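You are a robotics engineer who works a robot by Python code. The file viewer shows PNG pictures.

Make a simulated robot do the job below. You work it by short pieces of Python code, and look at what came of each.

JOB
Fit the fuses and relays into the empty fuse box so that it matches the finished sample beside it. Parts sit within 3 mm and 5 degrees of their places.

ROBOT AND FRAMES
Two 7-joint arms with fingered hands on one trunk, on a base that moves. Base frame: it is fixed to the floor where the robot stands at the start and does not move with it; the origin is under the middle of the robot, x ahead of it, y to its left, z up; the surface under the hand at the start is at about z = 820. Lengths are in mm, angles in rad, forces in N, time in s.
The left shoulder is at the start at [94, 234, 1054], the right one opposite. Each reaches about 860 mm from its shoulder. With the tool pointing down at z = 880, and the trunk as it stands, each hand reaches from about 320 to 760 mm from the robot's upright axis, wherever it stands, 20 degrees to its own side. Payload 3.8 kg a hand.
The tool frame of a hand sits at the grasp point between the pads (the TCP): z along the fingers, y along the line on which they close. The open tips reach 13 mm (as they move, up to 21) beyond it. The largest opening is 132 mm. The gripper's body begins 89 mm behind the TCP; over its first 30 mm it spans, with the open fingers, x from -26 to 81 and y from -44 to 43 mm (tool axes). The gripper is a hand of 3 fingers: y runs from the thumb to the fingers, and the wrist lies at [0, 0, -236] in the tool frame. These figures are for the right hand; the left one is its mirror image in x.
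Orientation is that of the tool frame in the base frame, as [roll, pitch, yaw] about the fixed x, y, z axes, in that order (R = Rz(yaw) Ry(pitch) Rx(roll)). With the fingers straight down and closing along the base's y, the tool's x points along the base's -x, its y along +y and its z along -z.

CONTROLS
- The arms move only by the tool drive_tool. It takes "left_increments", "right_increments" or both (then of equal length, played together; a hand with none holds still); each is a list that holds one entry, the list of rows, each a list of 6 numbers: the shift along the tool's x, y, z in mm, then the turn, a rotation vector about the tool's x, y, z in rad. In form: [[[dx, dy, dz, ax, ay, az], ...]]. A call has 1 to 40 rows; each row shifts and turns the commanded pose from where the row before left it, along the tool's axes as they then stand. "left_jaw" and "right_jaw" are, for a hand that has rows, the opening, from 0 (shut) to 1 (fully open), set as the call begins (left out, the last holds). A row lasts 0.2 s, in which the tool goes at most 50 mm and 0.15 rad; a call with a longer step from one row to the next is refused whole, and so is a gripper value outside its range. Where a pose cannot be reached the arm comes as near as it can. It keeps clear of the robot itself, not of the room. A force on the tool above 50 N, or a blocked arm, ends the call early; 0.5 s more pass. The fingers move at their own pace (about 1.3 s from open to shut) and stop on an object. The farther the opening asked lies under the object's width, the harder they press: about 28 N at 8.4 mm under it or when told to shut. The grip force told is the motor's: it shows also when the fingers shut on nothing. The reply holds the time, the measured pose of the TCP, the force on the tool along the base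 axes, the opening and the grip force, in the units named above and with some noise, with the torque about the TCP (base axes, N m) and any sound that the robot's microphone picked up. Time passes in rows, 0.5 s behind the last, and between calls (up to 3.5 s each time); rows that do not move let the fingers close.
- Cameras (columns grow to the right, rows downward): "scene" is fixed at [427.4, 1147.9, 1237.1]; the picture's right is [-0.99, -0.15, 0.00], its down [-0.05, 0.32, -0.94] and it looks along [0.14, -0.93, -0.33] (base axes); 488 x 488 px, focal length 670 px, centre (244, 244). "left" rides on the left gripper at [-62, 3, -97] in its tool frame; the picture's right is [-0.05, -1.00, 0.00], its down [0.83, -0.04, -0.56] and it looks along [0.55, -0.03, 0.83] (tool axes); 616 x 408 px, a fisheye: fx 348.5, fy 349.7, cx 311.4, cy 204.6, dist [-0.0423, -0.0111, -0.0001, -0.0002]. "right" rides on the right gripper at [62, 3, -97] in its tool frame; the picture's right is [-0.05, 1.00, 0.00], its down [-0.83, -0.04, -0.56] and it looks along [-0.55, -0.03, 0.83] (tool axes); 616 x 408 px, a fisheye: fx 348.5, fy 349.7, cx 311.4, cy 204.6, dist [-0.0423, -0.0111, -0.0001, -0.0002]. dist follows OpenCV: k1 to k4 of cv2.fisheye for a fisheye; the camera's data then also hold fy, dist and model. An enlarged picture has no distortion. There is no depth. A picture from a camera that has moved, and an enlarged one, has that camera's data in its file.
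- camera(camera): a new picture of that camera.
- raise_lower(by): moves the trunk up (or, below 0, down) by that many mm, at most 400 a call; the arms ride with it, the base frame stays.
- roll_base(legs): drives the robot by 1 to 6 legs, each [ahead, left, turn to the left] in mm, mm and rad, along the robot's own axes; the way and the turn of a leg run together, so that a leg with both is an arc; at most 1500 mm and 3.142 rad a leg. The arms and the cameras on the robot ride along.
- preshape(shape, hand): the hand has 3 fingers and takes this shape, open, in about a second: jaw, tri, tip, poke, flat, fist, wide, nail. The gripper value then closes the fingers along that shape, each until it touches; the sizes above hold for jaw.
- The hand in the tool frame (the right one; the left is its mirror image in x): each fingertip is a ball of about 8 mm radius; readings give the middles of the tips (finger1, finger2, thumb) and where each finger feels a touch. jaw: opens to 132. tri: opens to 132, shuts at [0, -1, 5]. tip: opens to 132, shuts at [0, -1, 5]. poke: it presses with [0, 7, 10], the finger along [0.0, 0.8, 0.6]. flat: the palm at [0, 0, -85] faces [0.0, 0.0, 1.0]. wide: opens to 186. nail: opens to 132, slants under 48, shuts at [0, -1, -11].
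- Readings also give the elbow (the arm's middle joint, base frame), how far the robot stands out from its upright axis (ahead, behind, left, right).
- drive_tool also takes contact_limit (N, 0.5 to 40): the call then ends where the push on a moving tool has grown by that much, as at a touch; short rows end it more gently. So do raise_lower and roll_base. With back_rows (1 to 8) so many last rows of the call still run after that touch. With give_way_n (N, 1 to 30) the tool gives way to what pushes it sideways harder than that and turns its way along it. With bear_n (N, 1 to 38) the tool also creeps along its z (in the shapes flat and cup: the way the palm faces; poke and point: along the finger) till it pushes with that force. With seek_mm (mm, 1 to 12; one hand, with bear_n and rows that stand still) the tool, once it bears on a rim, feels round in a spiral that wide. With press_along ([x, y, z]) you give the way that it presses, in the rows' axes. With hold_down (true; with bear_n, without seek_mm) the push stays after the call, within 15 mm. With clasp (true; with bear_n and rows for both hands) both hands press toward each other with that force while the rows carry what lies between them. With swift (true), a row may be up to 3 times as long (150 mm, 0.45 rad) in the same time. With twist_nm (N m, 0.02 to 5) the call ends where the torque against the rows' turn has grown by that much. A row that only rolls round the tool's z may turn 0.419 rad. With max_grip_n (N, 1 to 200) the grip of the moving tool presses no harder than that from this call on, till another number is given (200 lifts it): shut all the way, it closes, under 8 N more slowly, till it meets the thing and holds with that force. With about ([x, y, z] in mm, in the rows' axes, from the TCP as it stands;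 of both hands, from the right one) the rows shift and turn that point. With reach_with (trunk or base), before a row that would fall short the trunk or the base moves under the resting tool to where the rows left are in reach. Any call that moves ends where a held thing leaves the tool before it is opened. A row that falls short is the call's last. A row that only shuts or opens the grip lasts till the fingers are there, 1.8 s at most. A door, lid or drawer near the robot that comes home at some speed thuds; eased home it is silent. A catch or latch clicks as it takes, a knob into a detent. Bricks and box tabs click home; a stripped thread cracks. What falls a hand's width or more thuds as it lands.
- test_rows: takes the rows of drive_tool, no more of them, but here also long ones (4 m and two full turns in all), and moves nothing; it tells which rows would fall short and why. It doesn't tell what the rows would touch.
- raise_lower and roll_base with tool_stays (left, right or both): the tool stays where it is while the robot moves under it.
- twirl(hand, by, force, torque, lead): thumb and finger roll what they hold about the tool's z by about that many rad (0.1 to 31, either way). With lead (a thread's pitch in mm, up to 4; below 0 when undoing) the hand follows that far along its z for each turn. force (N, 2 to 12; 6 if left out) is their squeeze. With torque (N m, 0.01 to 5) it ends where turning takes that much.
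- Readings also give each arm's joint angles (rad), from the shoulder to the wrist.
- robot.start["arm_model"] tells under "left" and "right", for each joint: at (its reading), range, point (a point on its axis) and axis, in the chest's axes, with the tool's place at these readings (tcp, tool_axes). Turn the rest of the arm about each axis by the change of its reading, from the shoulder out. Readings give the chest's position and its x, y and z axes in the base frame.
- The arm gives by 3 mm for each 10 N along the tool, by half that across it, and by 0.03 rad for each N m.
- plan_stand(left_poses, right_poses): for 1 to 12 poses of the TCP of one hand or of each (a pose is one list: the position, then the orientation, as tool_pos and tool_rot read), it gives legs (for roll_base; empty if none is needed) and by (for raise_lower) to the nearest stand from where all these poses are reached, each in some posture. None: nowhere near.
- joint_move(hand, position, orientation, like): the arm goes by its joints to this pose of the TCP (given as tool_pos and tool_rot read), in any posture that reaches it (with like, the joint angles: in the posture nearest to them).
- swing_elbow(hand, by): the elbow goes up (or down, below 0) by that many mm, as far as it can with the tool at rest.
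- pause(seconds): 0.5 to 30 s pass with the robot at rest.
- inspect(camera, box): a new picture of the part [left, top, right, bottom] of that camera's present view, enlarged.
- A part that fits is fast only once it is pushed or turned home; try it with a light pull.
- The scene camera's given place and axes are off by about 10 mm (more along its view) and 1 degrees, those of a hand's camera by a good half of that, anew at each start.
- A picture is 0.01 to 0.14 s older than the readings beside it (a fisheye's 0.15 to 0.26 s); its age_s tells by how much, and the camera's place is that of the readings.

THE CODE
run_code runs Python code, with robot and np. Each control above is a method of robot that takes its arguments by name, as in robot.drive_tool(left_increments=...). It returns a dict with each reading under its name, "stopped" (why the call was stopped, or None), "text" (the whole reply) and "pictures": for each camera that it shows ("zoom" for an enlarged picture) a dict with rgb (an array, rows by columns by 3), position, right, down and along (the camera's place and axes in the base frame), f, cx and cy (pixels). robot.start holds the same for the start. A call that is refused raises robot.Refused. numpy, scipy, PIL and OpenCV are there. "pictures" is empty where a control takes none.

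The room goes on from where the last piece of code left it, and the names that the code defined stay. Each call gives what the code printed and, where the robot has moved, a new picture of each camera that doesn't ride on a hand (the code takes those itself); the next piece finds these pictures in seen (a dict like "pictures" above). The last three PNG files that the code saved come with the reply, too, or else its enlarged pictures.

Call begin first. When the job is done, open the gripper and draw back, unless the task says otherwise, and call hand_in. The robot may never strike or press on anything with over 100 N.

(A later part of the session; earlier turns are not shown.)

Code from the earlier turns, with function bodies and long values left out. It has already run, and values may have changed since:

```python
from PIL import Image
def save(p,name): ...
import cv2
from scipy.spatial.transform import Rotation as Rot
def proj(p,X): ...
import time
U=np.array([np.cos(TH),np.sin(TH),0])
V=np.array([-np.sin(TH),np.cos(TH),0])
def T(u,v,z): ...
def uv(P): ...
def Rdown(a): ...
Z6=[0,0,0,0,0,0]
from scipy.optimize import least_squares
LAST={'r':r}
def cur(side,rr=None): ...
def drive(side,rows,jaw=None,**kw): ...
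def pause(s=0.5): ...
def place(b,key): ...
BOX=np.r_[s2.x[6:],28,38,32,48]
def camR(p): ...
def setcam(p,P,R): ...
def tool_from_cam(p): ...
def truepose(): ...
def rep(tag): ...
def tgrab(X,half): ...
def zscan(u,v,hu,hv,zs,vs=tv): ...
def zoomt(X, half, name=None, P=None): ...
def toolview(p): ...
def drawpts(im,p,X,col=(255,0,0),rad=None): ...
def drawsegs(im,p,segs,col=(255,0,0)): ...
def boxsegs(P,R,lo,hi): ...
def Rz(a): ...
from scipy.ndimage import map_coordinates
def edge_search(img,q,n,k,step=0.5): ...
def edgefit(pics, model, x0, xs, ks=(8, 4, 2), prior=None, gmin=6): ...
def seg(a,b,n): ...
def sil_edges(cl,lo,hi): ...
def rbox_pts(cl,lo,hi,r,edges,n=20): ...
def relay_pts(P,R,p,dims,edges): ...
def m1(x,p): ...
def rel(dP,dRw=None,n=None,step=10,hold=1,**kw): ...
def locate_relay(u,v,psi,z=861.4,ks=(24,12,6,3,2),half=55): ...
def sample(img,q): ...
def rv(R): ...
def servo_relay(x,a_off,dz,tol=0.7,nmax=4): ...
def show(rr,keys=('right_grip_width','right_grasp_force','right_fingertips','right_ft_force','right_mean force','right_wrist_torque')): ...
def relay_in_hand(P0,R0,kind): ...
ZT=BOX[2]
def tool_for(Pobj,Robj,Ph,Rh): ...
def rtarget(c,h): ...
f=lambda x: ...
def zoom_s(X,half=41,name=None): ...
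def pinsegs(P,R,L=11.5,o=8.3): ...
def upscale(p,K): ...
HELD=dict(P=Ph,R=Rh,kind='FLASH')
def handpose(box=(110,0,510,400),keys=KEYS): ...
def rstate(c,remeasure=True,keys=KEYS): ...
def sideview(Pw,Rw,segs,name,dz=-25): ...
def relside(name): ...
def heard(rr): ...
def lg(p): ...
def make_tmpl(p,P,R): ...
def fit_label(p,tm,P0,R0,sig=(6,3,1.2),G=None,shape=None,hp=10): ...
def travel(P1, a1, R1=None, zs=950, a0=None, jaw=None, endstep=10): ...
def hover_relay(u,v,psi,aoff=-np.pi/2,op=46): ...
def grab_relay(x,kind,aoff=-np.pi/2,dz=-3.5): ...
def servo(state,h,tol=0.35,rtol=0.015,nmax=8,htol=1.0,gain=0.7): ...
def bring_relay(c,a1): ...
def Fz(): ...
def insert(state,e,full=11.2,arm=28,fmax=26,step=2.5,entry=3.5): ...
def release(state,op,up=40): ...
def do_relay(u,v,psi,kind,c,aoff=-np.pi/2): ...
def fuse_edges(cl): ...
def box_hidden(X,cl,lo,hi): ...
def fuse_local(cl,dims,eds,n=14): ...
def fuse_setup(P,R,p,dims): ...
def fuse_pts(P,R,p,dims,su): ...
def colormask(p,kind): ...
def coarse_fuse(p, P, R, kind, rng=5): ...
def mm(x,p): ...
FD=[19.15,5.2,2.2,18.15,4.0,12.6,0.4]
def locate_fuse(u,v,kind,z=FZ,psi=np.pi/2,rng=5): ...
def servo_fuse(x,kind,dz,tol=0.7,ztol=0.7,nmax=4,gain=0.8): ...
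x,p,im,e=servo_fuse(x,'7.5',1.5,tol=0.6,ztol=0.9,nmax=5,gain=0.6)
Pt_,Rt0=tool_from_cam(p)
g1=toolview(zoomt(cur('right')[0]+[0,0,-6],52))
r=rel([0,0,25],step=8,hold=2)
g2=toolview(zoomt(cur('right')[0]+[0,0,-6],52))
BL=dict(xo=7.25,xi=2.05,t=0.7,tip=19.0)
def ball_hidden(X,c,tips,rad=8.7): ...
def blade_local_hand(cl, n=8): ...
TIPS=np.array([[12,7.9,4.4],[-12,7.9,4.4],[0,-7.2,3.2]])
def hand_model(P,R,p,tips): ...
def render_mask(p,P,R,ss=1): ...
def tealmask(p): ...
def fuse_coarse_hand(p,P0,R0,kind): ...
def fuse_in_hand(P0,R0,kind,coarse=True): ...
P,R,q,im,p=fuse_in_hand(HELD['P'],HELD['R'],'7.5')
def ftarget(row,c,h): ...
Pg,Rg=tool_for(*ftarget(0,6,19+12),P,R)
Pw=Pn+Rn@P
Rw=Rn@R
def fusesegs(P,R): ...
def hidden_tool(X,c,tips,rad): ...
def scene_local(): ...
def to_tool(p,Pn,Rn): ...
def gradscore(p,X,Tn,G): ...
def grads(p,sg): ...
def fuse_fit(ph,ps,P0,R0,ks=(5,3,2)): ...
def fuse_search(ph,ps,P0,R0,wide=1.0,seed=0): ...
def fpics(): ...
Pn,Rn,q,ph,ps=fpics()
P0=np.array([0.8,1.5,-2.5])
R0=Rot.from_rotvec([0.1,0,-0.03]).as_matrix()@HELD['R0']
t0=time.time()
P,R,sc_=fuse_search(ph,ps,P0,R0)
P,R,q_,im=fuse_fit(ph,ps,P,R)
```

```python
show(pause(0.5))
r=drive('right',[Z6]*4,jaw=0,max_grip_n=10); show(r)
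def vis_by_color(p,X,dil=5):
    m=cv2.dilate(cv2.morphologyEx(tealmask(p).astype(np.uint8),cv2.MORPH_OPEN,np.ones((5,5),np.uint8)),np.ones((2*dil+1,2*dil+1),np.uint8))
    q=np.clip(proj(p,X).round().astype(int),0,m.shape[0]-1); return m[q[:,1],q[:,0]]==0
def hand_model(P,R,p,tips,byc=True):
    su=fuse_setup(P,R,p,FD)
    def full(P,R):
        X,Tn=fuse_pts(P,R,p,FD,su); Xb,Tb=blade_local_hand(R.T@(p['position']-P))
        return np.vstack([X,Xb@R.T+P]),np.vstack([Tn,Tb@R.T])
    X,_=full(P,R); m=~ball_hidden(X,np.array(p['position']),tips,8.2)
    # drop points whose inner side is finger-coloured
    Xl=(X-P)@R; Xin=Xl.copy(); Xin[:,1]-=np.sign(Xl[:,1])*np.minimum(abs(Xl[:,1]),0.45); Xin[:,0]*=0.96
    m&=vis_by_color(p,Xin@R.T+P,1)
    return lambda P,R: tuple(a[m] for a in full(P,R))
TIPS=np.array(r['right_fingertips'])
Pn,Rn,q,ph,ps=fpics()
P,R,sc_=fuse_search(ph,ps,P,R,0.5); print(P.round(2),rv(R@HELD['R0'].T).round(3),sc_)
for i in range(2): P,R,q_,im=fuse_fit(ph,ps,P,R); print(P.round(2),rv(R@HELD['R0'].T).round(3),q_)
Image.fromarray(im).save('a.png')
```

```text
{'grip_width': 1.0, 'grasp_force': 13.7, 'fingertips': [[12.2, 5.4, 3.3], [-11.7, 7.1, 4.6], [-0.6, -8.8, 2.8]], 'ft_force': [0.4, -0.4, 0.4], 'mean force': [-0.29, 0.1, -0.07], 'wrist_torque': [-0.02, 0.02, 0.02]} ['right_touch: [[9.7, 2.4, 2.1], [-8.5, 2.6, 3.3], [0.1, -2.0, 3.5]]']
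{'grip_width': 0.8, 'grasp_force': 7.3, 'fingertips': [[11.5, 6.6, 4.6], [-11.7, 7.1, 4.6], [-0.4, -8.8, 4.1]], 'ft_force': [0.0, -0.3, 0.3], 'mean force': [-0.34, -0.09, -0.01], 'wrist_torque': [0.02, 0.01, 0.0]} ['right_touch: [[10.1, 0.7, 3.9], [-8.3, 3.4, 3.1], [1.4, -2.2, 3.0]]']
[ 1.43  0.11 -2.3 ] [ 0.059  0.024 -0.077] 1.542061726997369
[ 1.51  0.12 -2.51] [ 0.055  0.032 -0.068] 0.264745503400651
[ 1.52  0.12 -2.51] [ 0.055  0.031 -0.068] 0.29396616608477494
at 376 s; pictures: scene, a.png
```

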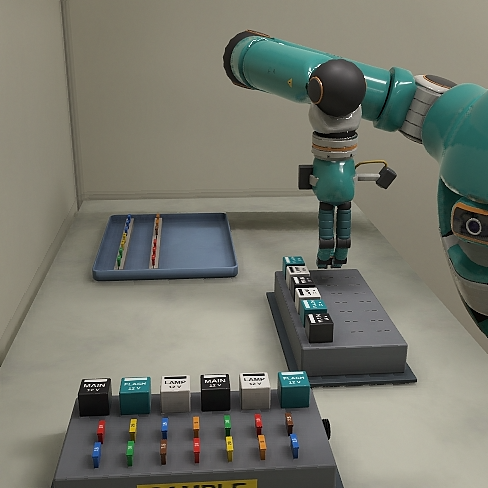

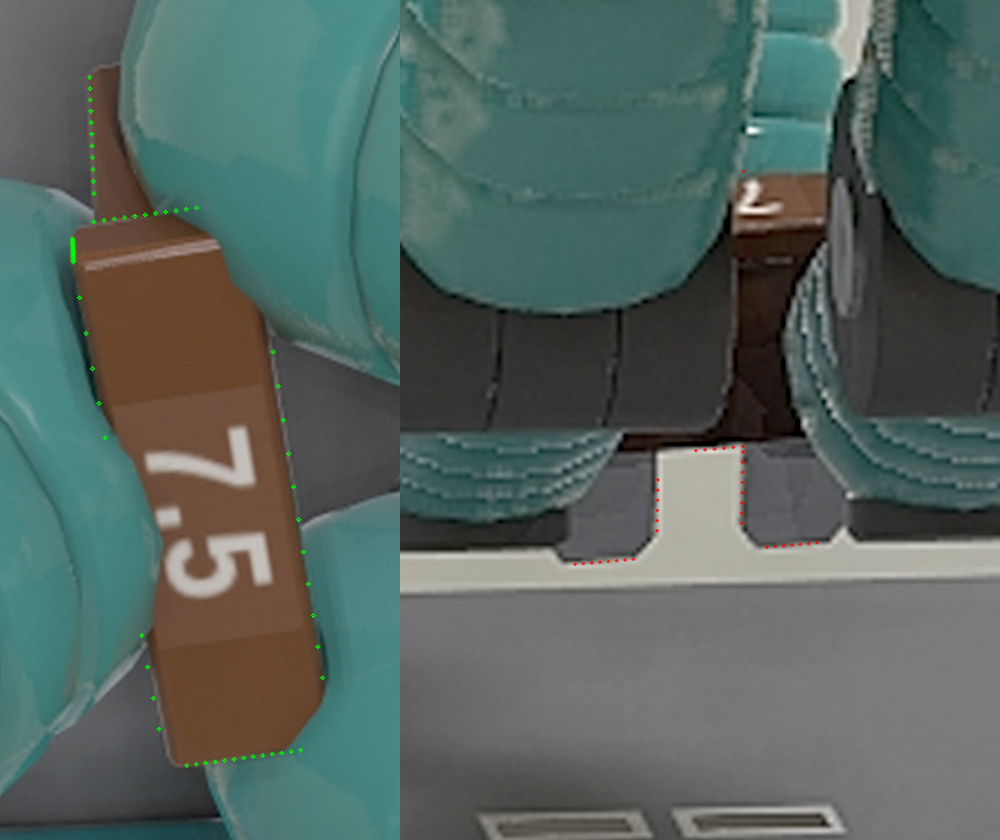

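```python
HELD.update(P=P,R=R)
def fstate(row,c,wide=0.35):
    global TIPS
    TIPS=np.array(LAST['r']['right_fingertips'])
    Pn,Rn,q,ph,ps=fpics()
    P,R,sc_=fuse_search(ph,ps,HELD['P'],HELD['R'],wide)
    P,R,q_,im=fuse_fit(ph,ps,P,R); HELD.update(P=P,R=R,im=im,ph=ph,ps=ps,q=q)
    Pw=Pn+Rn@P; Rw=Rn@R; tip=Pw+Rw@np.array([0,0,-BL['tip']]); e=tip-ftarget(row,c,0)[0]; er=rv(Rw@Rz(BOX[3]).T)
    print('  tip err',uv(e).round(2),'rot',(uv(er)*1000).round(0),'inhand',P.round(1),(rv(R@HELD['R0'].T)*1000).round(0),'sc',round(sc_,2),round(q_,2),'n',q['n'],'F',Fz())
    return e,er,tip,Pn
servo(lambda:fstate(0,6),6,tol=1.0,nmax=3,rtol=0.025)
Image.fromarray(HELD['im']).save('a.png')
ok,e=servo(lambda:fstate(0,6),1.8,tol=0.5,nmax=6,rtol=0.025); print(ok)
Image.fromarray(HELD['im']).save('b.png')
```

```text
tip err [-2.04 -3.72 12.52] rot [-124.   58.   18.] inhand [ 1.5  0.1 -2.5] [ 58.  32. -68.] sc 1.55 0.3 n 6 F [-0.34 -0.09 -0.01]
  tip err [0.12 1.08 5.43] rot [20. -3. 13.] inhand [ 1.7 -0.1 -2.2] [ 36.  30. -81.] sc 1.4 0.2 n 5 F [-0.53 -0.06 -0.41]
  tip err [-0.23 -0.17  5.76] rot [ 4.  1. 17.] inhand [ 1.7  0.1 -2.3] [ 34.  33. -96.] sc 1.35 0.14 n 5 F [-0.21 -0.1   0.14]
  tip err [-0.22 -0.09  5.75] rot [ 3.  1. 28.] inhand [ 1.7  0.2 -2.2] [  35.   32. -107.] sc 1.39 0.2 n 5 F [-0.21 -0.1   0.14]
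  tip err [-0.74  0.42  1.91] rot [10. -5. 13.] inhand [ 1.6  0.2 -2. ] [  27.   29. -118.] sc 1.52 0.33 n 6 F [-0.24 -0.15  0.15]
  tip err [0.92 0.46 1.28] rot [-14.  41.   2.] inhand [ 0.6  0.6 -1.4] [  53.   73. -111.] sc 1.5 0.34 n 5 F [0.1  0.06 0.29]
  tip err [-0.52 -0.77  2.34] rot [-12.  -0.  -1.] inhand [ 0.7  0.6 -1.5] [  62.   68. -108.] sc 1.43 0.4 n 6 F [ 0.41 -0.14  0.05]
  tip err [ 0.63 -0.55  1.65] rot [-15.   5.  -1.] inhand [ 0.9  0.7 -1.8] [  66.   71. -109.] sc 1.47 0.36 n 6 F [ 0.14  0.31 -0.47]
  tip err [ 0.3  -0.6   0.67] rot [-14.  -9.  -2.] inhand [ 0.2  0.6 -0.8] [  64.   59. -109.] sc 1.45 0.26 n 6 F [0.09 0.46 0.08]
False
at 381 s; pictures: scene, a.png, b.png
```

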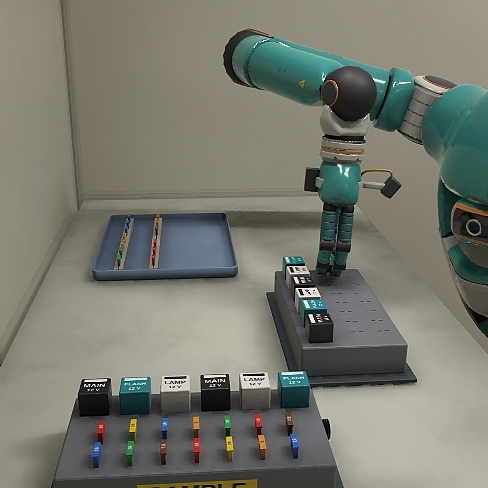

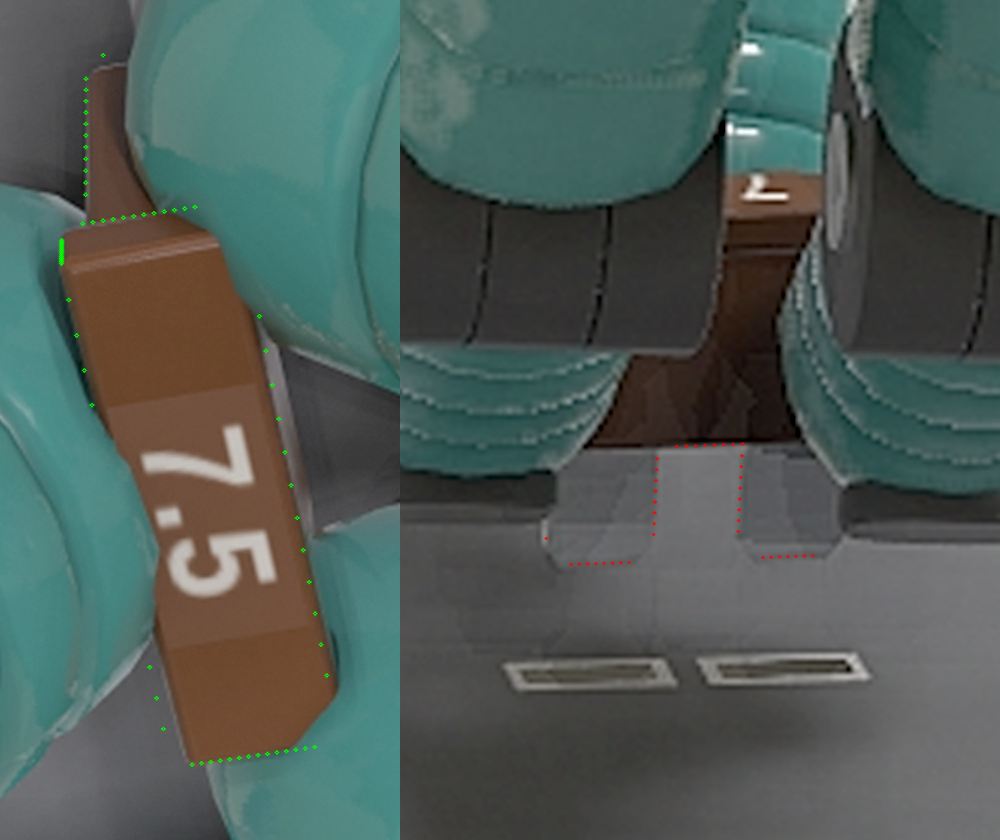

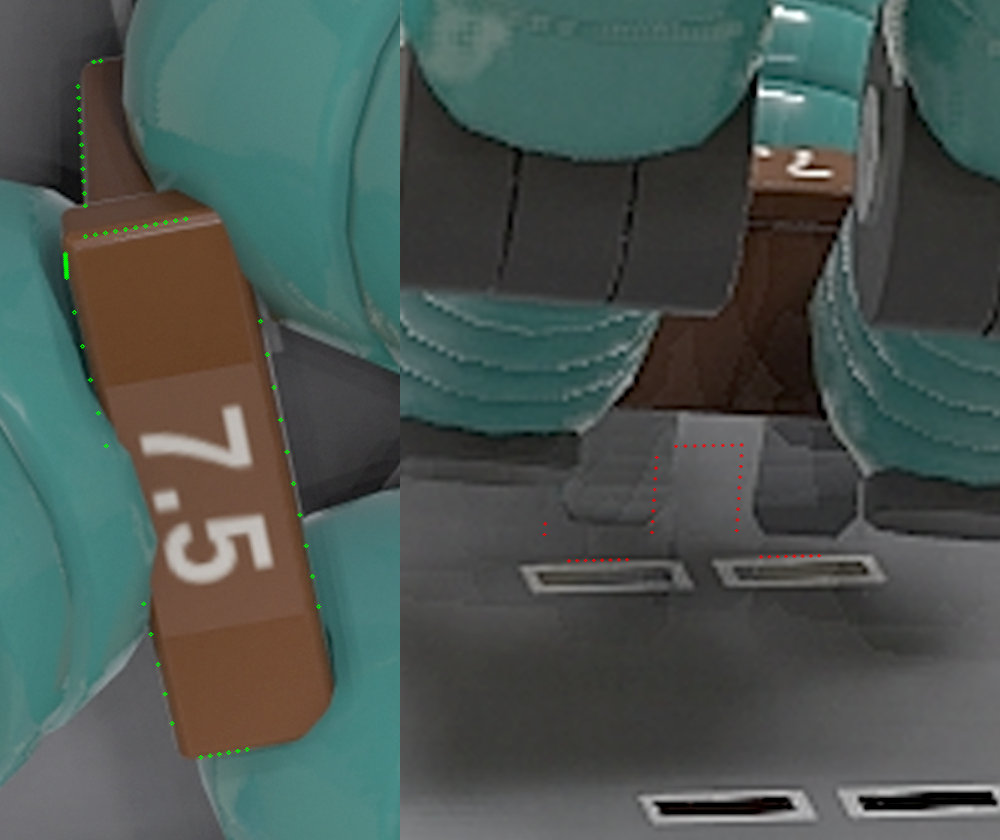

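```python
r=rel([0,0,5],step=3,hold=2)
HUE={'10':(-9,7,95),'5':(7,21,95),'7.5':(0,19,55),'20':(18,36,95),'30':(48,74,95),'15':(99,120,105)}
def colormask2(p,kind,blur=0.8):
    hsv=cv2.cvtColor(cv2.GaussianBlur(p['rgb'].astype(np.float32)/255,(0,0),blur),cv2.COLOR_RGB2HSV); h=hsv[...,0]/2; s_=hsv[...,1]*255
    lo,hi,sm=HUE[kind]; h=np.where(h>160,h-180,h)
    return (h>lo)&(h<hi)&(s_>sm)&(hsv[...,2]>0.05)
def corners(lo,hi): return np.array([[x,y,z] for x in(lo[0],hi[0]) for y in(lo[1],hi[1]) for z in(lo[2],hi[2])],float)
def fboxes(dims):
    L,W,Hc,Lb,Wb,H,r=dims
    return [corners((-L/2+r,-W/2+r,-Hc+r),(L/2-r,W/2-r,-r)),corners((-Lb/2+r,-Wb/2+r,-H+r),(Lb/2-r,Wb/2-r,-Hc))],r
def poly_sd(poly,q):
    a=poly; b=np.roll(poly,-1,0); e=b-a; w=q[:,None,:]-a[None]
    t=np.clip((w*e).sum(2)/np.maximum((e*e).sum(1),1e-9),0,1); d=np.linalg.norm(w-t[...,None]*e,axis=2).min(1)
    cr=e[:,0]*w[...,1]-e[:,1]*w[...,0]; ins=(cr>=0).all(1)|(cr<=0).all(1)
    return np.where(ins,-d,d)
def fuse_sd(p,P,R,q,dims=None):
    bs,r=fboxes(dims or FD); out=[]
    for b in bs:
        pp=proj(p,b@R.T+P); idx=cv2.convexHull(pp.astype(np.float32),returnPoints=False)[:,0]; out.append(poly_sd(pp[idx],q))
    return np.minimum(*out)-r*p['f']/np.linalg.norm(P-p['position'])
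def outline(p,P,R,kind,K=2,margin=2.2,occl='teal'):
    u_=upscale(p,K); m=colormask2(u_,kind,0.8*K).astype(np.uint8); sc_=u_['f']/((P-p['position'])@p['along'])
    t=render_mask(u_,P,R); k=2*int(margin*sc_)+1; roi=cv2.dilate(t,np.ones((k,k),np.uint8))
    m=cv2.morphologyEx(m*roi,cv2.MORPH_OPEN,np.ones((5,5),np.uint8)); m=cv2.morphologyEx(m,cv2.MORPH_CLOSE,np.ones((7,7),np.uint8))
    n,lab=cv2.connectedComponents(m); cnt=np.bincount(lab[t>0],minlength=n); tot=np.bincount(lab.ravel(),minlength=n); cnt[0]=0
    m=np.isin(lab,np.nonzero((cnt>0.5*tot)&(cnt>0.05*cnt.max()))[0]).astype(np.uint8)
    cs,_=cv2.findContours(m,cv2.RETR_EXTERNAL,cv2.CHAIN_APPROX_NONE)
    if not cs: return np.zeros((0,2)),np.zeros(0,bool)
    q=np.vstack([c[:,0] for c in cs])[::3]
    hsv=cv2.cvtColor(cv2.GaussianBlur(u_['rgb'],(0,0),K),cv2.COLOR_RGB2HSV).astype(int)
    oc=(hsv[...,0]>76)&(hsv[...,0]<97)&(hsv[...,1]>45)
    oc=cv2.morphologyEx(oc.astype(np.uint8),cv2.MORPH_OPEN,np.ones((7,7),np.uint8)); kk=2*int(0.45*sc_)+1
    oc=cv2.dilate(oc,np.ones((kk,kk),np.uint8))|(1-cv2.erode(roi,np.ones((7,7),np.uint8)))
    return (q+0.5)/K-0.5,oc[q[:,1],q[:,0]]>0
def outline_fit(pics,P0,R0,kind,prior,dims=None,bias=0.25):
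    P,R=P0,R0; x=np.zeros(6); pose_=lambda x:(P0+x[:3],Rot.from_rotvec(x[3:]).as_matrix()@R0)
    for rep_ in range(2):
        data=[outline(p,*pose_(x),kind) for p in pics]
        for c in ((12,5,2.5) if rep_==0 else (2.5,1.2,0.8)):
            for it in range(2):
                ws=[]
                for p,(q,oc) in zip(pics,data):
                    if len(q)==0: ws.append(np.zeros(0)); continue
                    d=fuse_sd(p,*pose_(x),q,dims)+bias; w=1/(1+(d/c)**2)
                    w=np.where(d>0,np.maximum(w,0.5/(1+d/c)),np.where(oc,(0.0 if c>2 else 0.3)*w**3,w**2)); ws.append(np.sqrt(w))
                f=lambda x:np.concatenate([(fuse_sd(p,*pose_(x),q,dims)+bias)*w for p,(q,oc),w in zip(pics,data,ws) if len(q)]+[prior(x)])
                x=least_squares(f,x,x_scale=[1,1,1,.05,.05,.05],max_nfev=6).x
    return pose_(x)+(data,)
def fuse_overlay(pics,P,R,data):
    ims=[]
    for k,(p,(q,oc)) in enumerate(zip(pics,data)):
        K=2 if k==0 else 5; u_=upscale(p,K); im=(255*(u_['rgb']/255.)**0.7).astype(np.uint8)
        for a,o in zip((q+.5)*K-.5,oc): cv2.circle(im,(int(round(a[0])),int(round(a[1]))),1,(0,0,255) if o else (255,255,0),-1)
        drawsegs(im,u_,fusesegs(P,R),(0,255,0)); w=200 if k==0 else 300
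        c=proj(u_,P+R@[0,0,-5 if k==0 else -12])[0].astype(int); ims.append(np.pad(im,((600,600),(600,600),(0,0)))[c[1]+600-420:c[1]+600+420,c[0]+600-w:c[0]+600+w])
    return np.hstack(ims)
Pn,Rn,q,ph,ps=fpics()
P0=np.array([1.7,0.2,-2.2]); R0=Rot.from_rotvec([0.04,0.03,-0.11]).as_matrix()@HELD['R0']
t0=time.time(); P,R,data=outline_fit([ph,ps],P0,R0,'7.5',lambda x:x*[.3,.3,.3,10,10,10]); print(P.round(2),rv(R@HELD['R0'].T).round(3),time.time()-t0)
Image.fromarray(fuse_overlay([ph,ps],P,R,data)).save('a.png')
```

```text
[ 1.58  0.5  -1.89] [ 0.047 -0.013 -0.103] 0.485668420791626
at 382 s; pictures: scene, a.png
```

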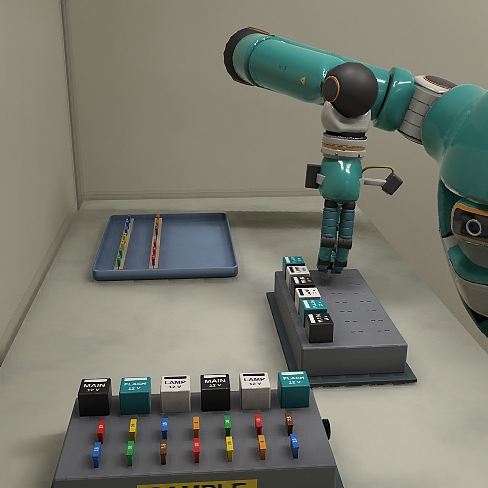

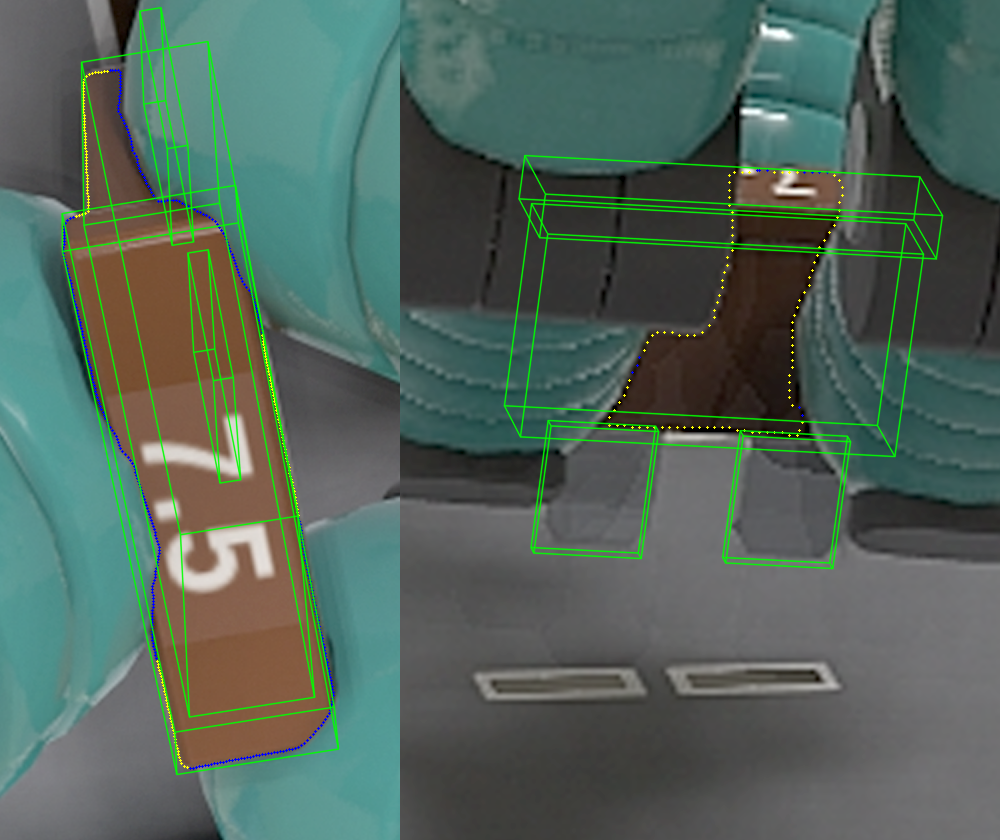

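```python
FD=[19.15,5.2,2.2,18.15,4.0,12.25,0.45]; BL['tip']=18.75
def fusesegs(P,R): return boxsegs(P,R,(-9.55,-2.55,-2.2),(9.55,2.55,0))+boxsegs(P,R,(-9.05,-2,-12.25),(9.05,2,-2.2))+boxsegs(P,R,(BL['xi'],-.35,-BL['tip']),(BL['xo'],.35,-12.25))+boxsegs(P,R,(-BL['xo'],-.35,-BL['tip']),(-BL['xi'],.35,-12.25))
HELD.update(P=P,R=R)
def fstate(row,c):
    Pn,Rn,q,ph,ps=fpics()
    P,R,data=outline_fit([ph,ps],HELD['P'],HELD['R'],HELD['kind'],lambda x:x*[.3,.3,.3,10,10,10])
    HELD.update(P=P,R=R,im=fuse_overlay([ph,ps],P,R,data),ph=ph,ps=ps,q=q)
    Pw=Pn+Rn@P; Rw=Rn@R; tip=Pw+Rw@np.array([0,0,-BL['tip']]); e=tip-ftarget(row,c,0)[0]; er=rv(Rw@Rz(BOX[3]).T)
    print('  tip err',uv(e).round(2),'rot',(uv(er)*1000).round(0),'inhand',P.round(1),(rv(R@HELD['R0'].T)*1000).round(0),'n',q['n'],'F',Fz())
    return e,er,tip,Pn
fstate(0,6); Image.fromarray(HELD['im']).save('a.png')
servo(lambda:fstate(0,6),6,tol=1.0,nmax=3,rtol=0.025)
Image.fromarray(HELD['im']).save('b.png')
```

```text
tip err [-0.68  0.89  7.  ] rot [ -2. -93.  -4.] inhand [ 1.6  0.5 -2. ] [  49.  -24. -109.] n 6 F [-0.34 -0.23  0.68]
  tip err [-0.62  0.91  7.05] rot [ -3. -97.   1.] inhand [ 1.6  0.6 -2. ] [  49.  -28. -113.] n 6 F [-0.34 -0.23  0.68]
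  tip err [-0.89 -1.04  5.7 ] rot [-35.  31.  58.] inhand [ 1.6  1.  -2.1] [  90.    3. -176.] n 5 F [ 0.19  0.45 -0.18]
  tip err [ 0.03 -0.26  6.99] rot [-4. -1. 10.] inhand [ 1.9  1.1 -2.5] [  93.    3. -181.] n 5 F [-0.13 -0.26 -0.06]
at 383 s; pictures: scene, a.png, b.png
```

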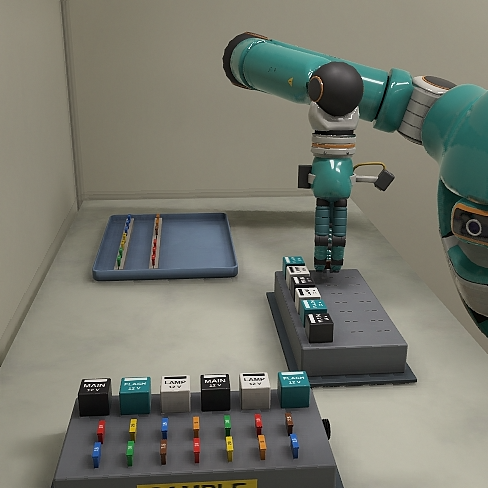

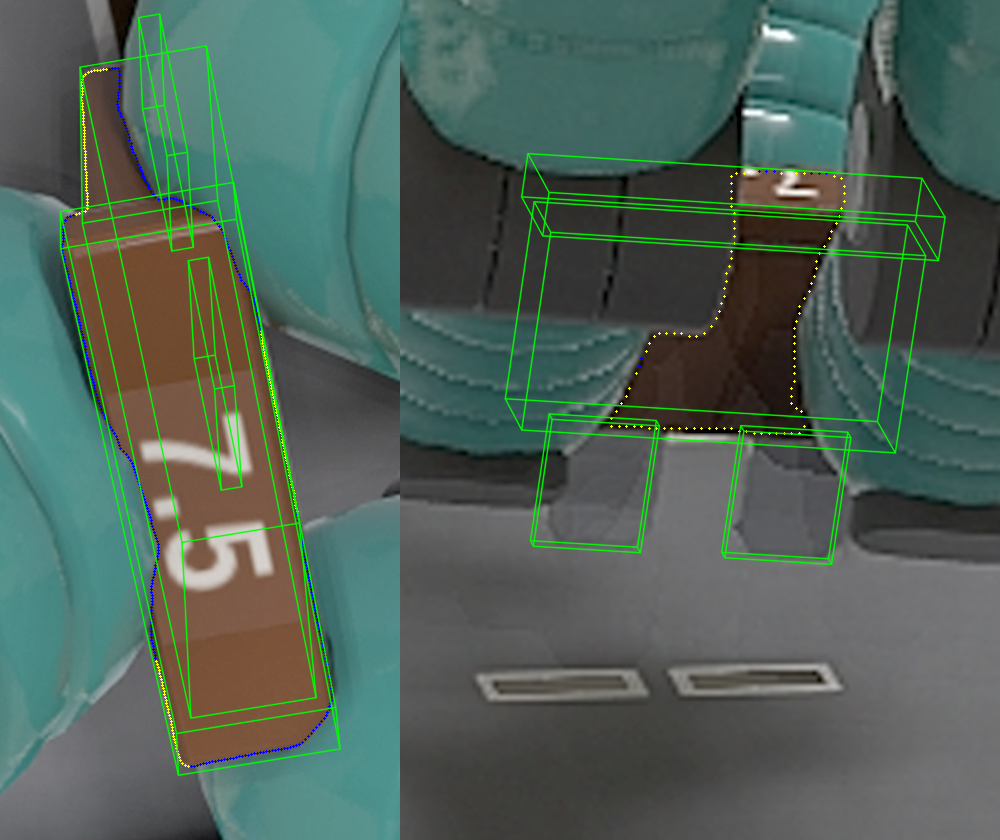

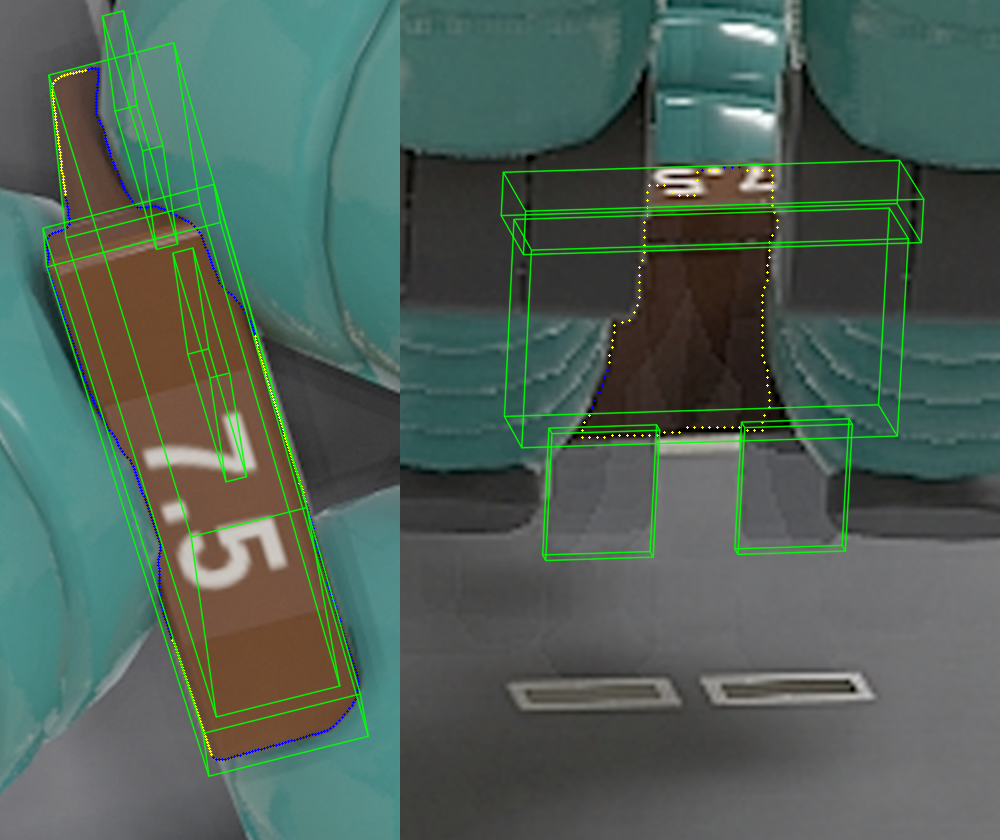

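```python
r=rel(0.2*V+0.1*U+[0,0,-5.5],step=3,hold=1)
e,er,tip,Pn=fstate(0,6); Image.fromarray(HELD['im']).save('a.png')
dr=np.array([0,0,-er[2]]) if abs(er[2])>0.015 else None
if np.linalg.norm(e[:2])>0.8 or dr is not None:
    rel(-e*[0.7,0.7,0],dr,step=3,hold=1); e,er,tip,Pn=fstate(0,6)
r=rel(-e*[0.5,0.5,0]+[0,0,-(e[2]+4)],step=1,hold=0,contact_limit=3); show(r); print(heard(r))
e,er,tip,Pn=fstate(0,6); Image.fromarray(HELD['im']).save('b.png')
```

```text
tip err [ 0.46 -0.33  2.34] rot [-13.  19.  22.] inhand [ 1.2  0.9 -1.2] [ 104.   22. -192.] n 5 F [-0.9  0.1 -0.4]
  tip err [ 0.16 -0.31  0.87] rot [-9. 21. -3.] inhand [ 1.4  0.9 -1.6] [ 100.   22. -184.] n 5 F [ 0.8  0.4 -0.1]
STOP: stopped in row 5 (right hand): the force on the tool changed by as much as was asked; the commanded pose now lies on the row's line, as far along as the tool got
{'grip_width': 0.2, 'grasp_force': 9.9, 'fingertips': [[11.5, 5.1, 5.8], [-11.6, 7.3, 3.5], [0.5, -6.8, 3.6]], 'ft_force': [-0.8, 0.3, 1.6], 'mean force': None, 'wrist_torque': [0.05, -0.01, 0.0]} ['right_touch: [[10.8, 1.4, 3.5], [-7.2, 5.1, 2.9], [0.5, -0.3, 3.3]]']
[]
  tip err [ 0.22 -0.72 -1.6 ] rot [-19.  -8.  -9.] inhand [ 2.2  0.9 -2.5] [ 107.   -8. -190.] n 5 F [-0.8  0.3  1.6]
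at 386 s; pictures: scene, a.png, b.png
```

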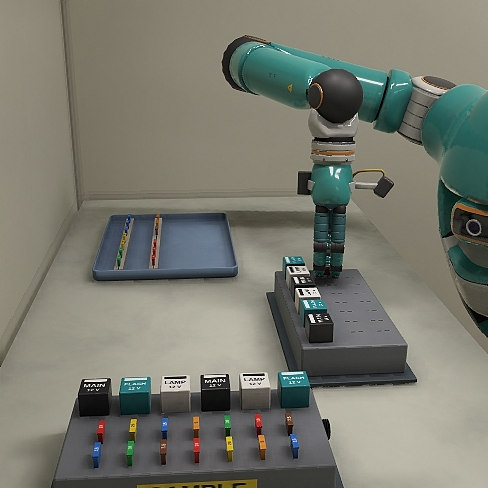

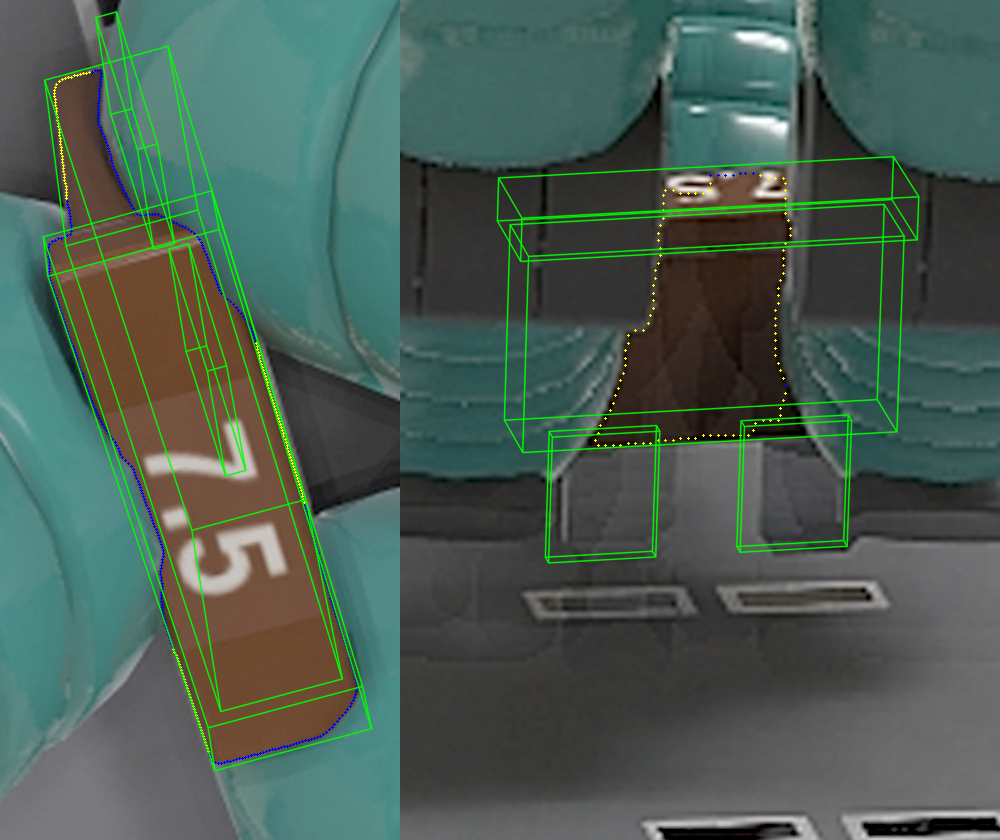

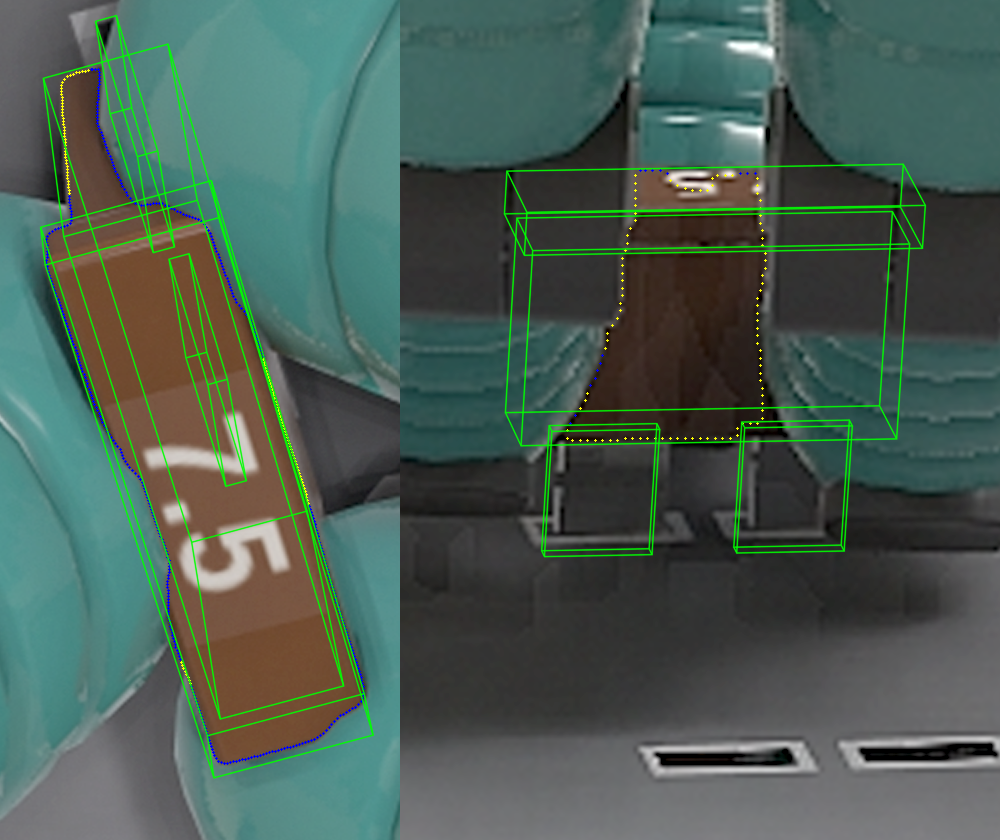

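```python
for i in range(3):
    r=rel([0,0,-1.5],step=0.8,hold=2,contact_limit=6); show(r); print(heard(r))
    e,er,tip,Pn=fstate(0,6); print('tcp above box',Pn[2]-ZT)
    if Fz()[2]>7: break
Image.fromarray(HELD['im']).save('b.png'); zoom_s(Pn-[0,0,10],41,'a.png');
```

```text
{'grip_width': 0.2, 'grasp_force': 7.4, 'fingertips': [[11.5, 5.1, 5.8], [-11.6, 7.3, 3.5], [0.1, -8.4, 3.8]], 'ft_force': [-0.5, -0.4, 0.1], 'mean force': [-0.27, -0.45, 0.84], 'wrist_torque': [-0.01, 0.0, -0.02]} ['right_touch: [[10.5, 1.2, 4.2], [-7.2, 4.4, 2.7], [1.0, -0.7, 4.1]]']
[]
  tip err [ 0.14  0.02 -1.5 ] rot [ 27.  -9. -12.] inhand [ 2.3  0.8 -2.5] [  60.   -5. -186.] n 5 F [-0.27 -0.45  0.84]
tcp above box 14.629221599923767
{'grip_width': 0.4, 'grasp_force': 9.9, 'fingertips': [[11.5, 5.1, 5.8], [-11.6, 7.3, 3.5], [0.3, -7.2, 3.2]], 'ft_force': [1.3, -0.7, 2.7], 'mean force': [0.78, -0.88, 3.62], 'wrist_torque': [0.0, -0.04, 0.01]} ['right_touch: [[10.4, 0.4, 3.8], [-6.4, 6.3, 4.3], [1.0, -1.8, 4.4]]']
[]
  tip err [ 0.27 -0.1  -1.62] rot [ -6. -40. -11.] inhand [ 2.3  1.3 -2.9] [  90.  -35. -190.] n 5 F [ 0.78 -0.88  3.62]
tcp above box 14.078764548366507
{'grip_width': 0.2, 'grasp_force': 9.3, 'fingertips': [[11.5, 5.1, 5.8], [-12.5, 5.0, 3.9], [0.3, -7.2, 3.2]], 'ft_force': [0.7, -1.7, 6.3], 'mean force': [0.49, -1.24, 6.51], 'wrist_torque': [0.0, 0.0, -0.05]} ['right_touch: [[10.5, 1.9, 3.9], [-5.9, 5.5, 4.2], [0.9, -1.9, 5.4]]']
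[]
  tip err [ 0.19  0.13 -1.75] rot [ -9. -47.  -2.] inhand [ 2.9  1.6 -3.7] [  96.  -43. -199.] n 5 F [ 0.49 -1.24  6.51]
tcp above box 13.171663076221193
at 389 s; pictures: scene, b.png, a.png
```

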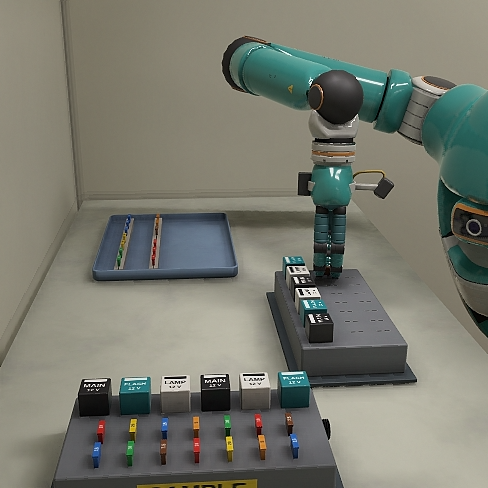

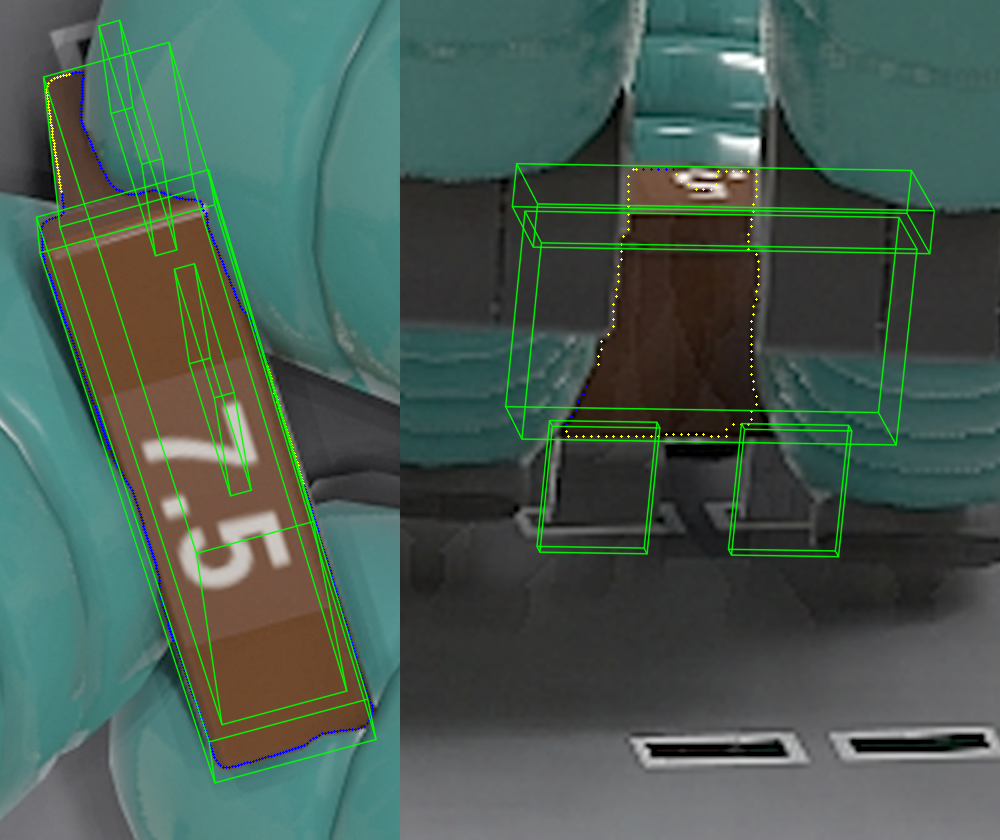

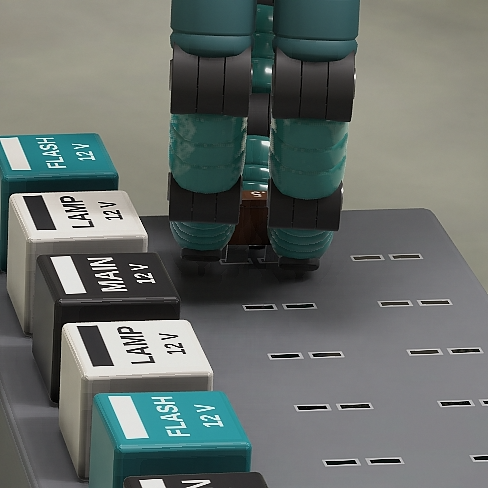

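```python
r=drive('right',[Z6]*3,jaw=14/132); show(r); print(heard(r))
r=rel([0,0,6],step=2,hold=2); show(r)
e,er,tip,Pn=fstate(0,6) if False else (0,0,0,0)
Pn,Rn,q,ph,ps=fpics()
Pw,Rw=ftarget(0,6,18.75-1.7); P,R=Rn.T@(Pw-Pn),Rn.T@Rw
P,R,data=outline_fit([ph,ps],P,R,'7.5',lambda x:x*[.3,.3,.3,10,10,10]); HELD.update(P=P,R=R)
e,er,tip,Pn=fstate(0,6); Image.fromarray(HELD['im']).save('b.png'); zoom_s(Pn-[0,0,10],41,'a.png');
```

```text
{'grip_width': 15.9, 'grasp_force': 0.0, 'fingertips': [[11.8, 15.1, 5.2], [-11.7, 15.1, 5.0], [0.4, -16.9, 4.1]], 'ft_force': [0.1, 0.8, 3.8], 'mean force': [0.22, 0.24, 1.81], 'wrist_torque': [-0.05, -0.04, 0.0]} ['right_touch: [-, -, [0.9, -18.9, 13.9]]']
[]
{'grip_width': 14.8, 'grasp_force': 0.0, 'fingertips': [[11.8, 15.1, 5.2], [-11.7, 15.1, 5.0], [0.4, -16.9, 4.1]], 'ft_force': [-0.6, 1.4, 0.5], 'mean force': [-0.19, 0.33, 0.45], 'wrist_torque': [0.0, -0.01, 0.03]} []
  tip err [-0.33 -0.08 -1.56] rot [-70. -53.   1.] inhand [4.1 1.8 0.2] [ 152.  -56. -203.] n 5 F [-0.19  0.33  0.45]
at 392 s; pictures: scene, b.png, a.png
```

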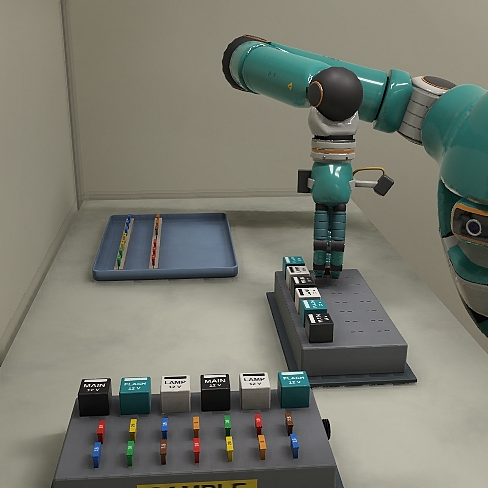

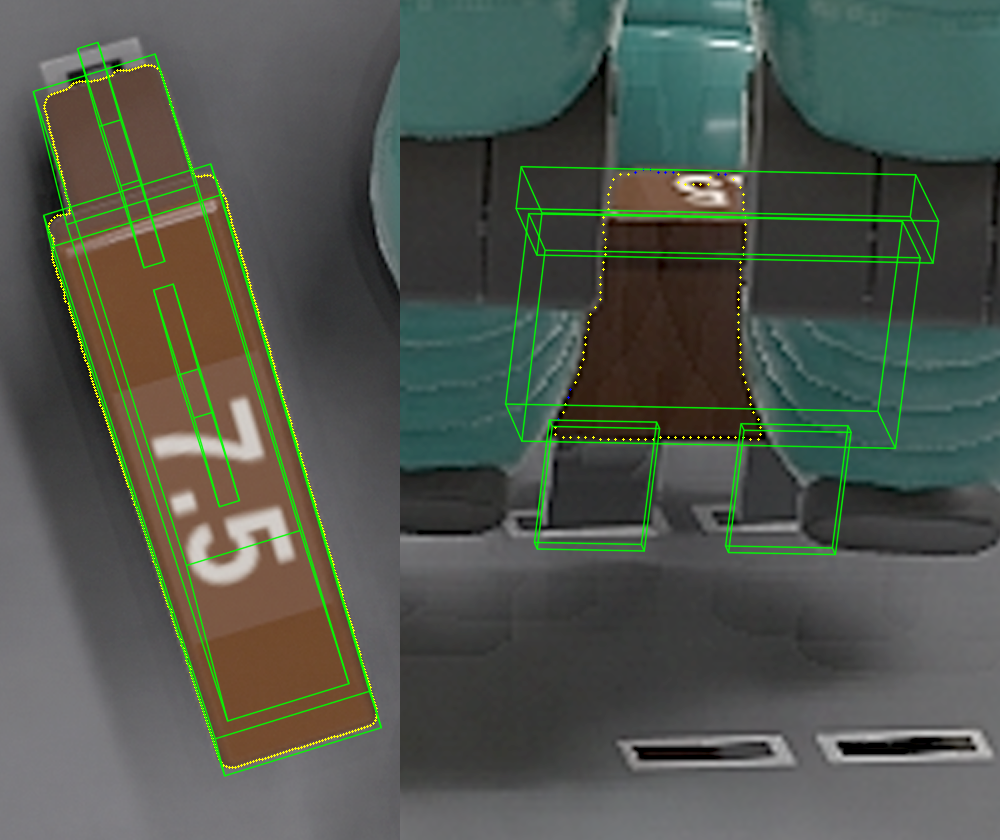

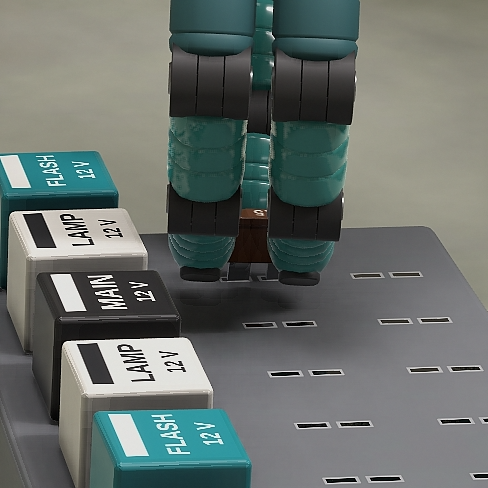

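```python
Ftop=Pn+Rn@HELD['P']; print(uv(Ftop-ftarget(0,6,0)[0]))
r=rel([0,0,20],step=5,hold=1)
r=drive('right',[Z6]*3,jaw=30/132); th=np.array(r['right_fingertips'][2]); print(r['right_fingertips'])
NAIL=np.array([0,-24.7,4.1])+[0,-2,9.8]
def to_point(Pw,tp,R,tol=0.6,nmax=5,ztol=1.0):
    for i in range(nmax+1):
        Pn,Rn,q=handpose(); e=Pw-(Pn+Rn@tp); er=rv(R@Rn.T); print('  aim err',uv(e).round(2),er.round(3),q['n'])
        if (abs(e@U)<tol and abs(e@V)<tol and abs(e[2])<ztol and np.linalg.norm(er)<0.03) or i==nmax: return e,Pn,Rn
        if np.linalg.norm(er)<0.02: er=np.zeros(3)
        d=Pw-Rot.from_rotvec(er).as_matrix()@Rn@tp-Pn
        if np.linalg.norm(d)<2.5: d*=0.7
        rel(d,er,step=6,hold=2)
aim=Ftop-0.4*V
to_point(aim+[0,0,7],NAIL,Rdown(0),tol=2,nmax=2,ztol=3)
e,Pn,Rn=to_point(aim+[0,0,2],NAIL,Rdown(0))
r=rel([0,0,-5],step=1,hold=0,contact_limit=2.5); show(r)
Pn,Rn,q=handpose(); print(uv(Pn+Rn@NAIL-ftarget(0,6,0)[0]))
zoomt(Ftop,70,'b.png'); zoom_s(Ftop,41,'a.png');
```

```text
[-1.32207177  1.24240827 17.11504781]
[[12.1, 23.4, 5.8], [-12.2, 22.6, 5.3], [0.0, -24.2, 3.7]]
  aim err [ 1.52 26.65  3.81] [-0.095 -0.012  0.198] 8
  aim err [-0.28 -1.78 -0.09] [ 0.003  0.    -0.001] 8
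  aim err [-0.28 -1.77 -5.09] [ 0.003  0.    -0.001] 8
  aim err [-0.04  0.38 -0.98] [0.001 0.001 0.001] 8
STOP: stopped in row 4 (right hand): the force on the tool changed by as much as was asked; the commanded pose now lies on the row's line, as far along as the tool got
{'grip_width': 30.2, 'grasp_force': 0.0, 'fingertips': [[12.1, 23.4, 5.8], [-12.2, 22.6, 5.3], [0.0, -24.2, 3.7]], 'ft_force': [0.2, -0.4, 0.4], 'mean force': None, 'wrist_torque': [-0.03, -0.02, 0.0]} []
[-1.14458998  0.19198969 16.80321521]
at 398 s; pictures: scene, b.png, a.png
```

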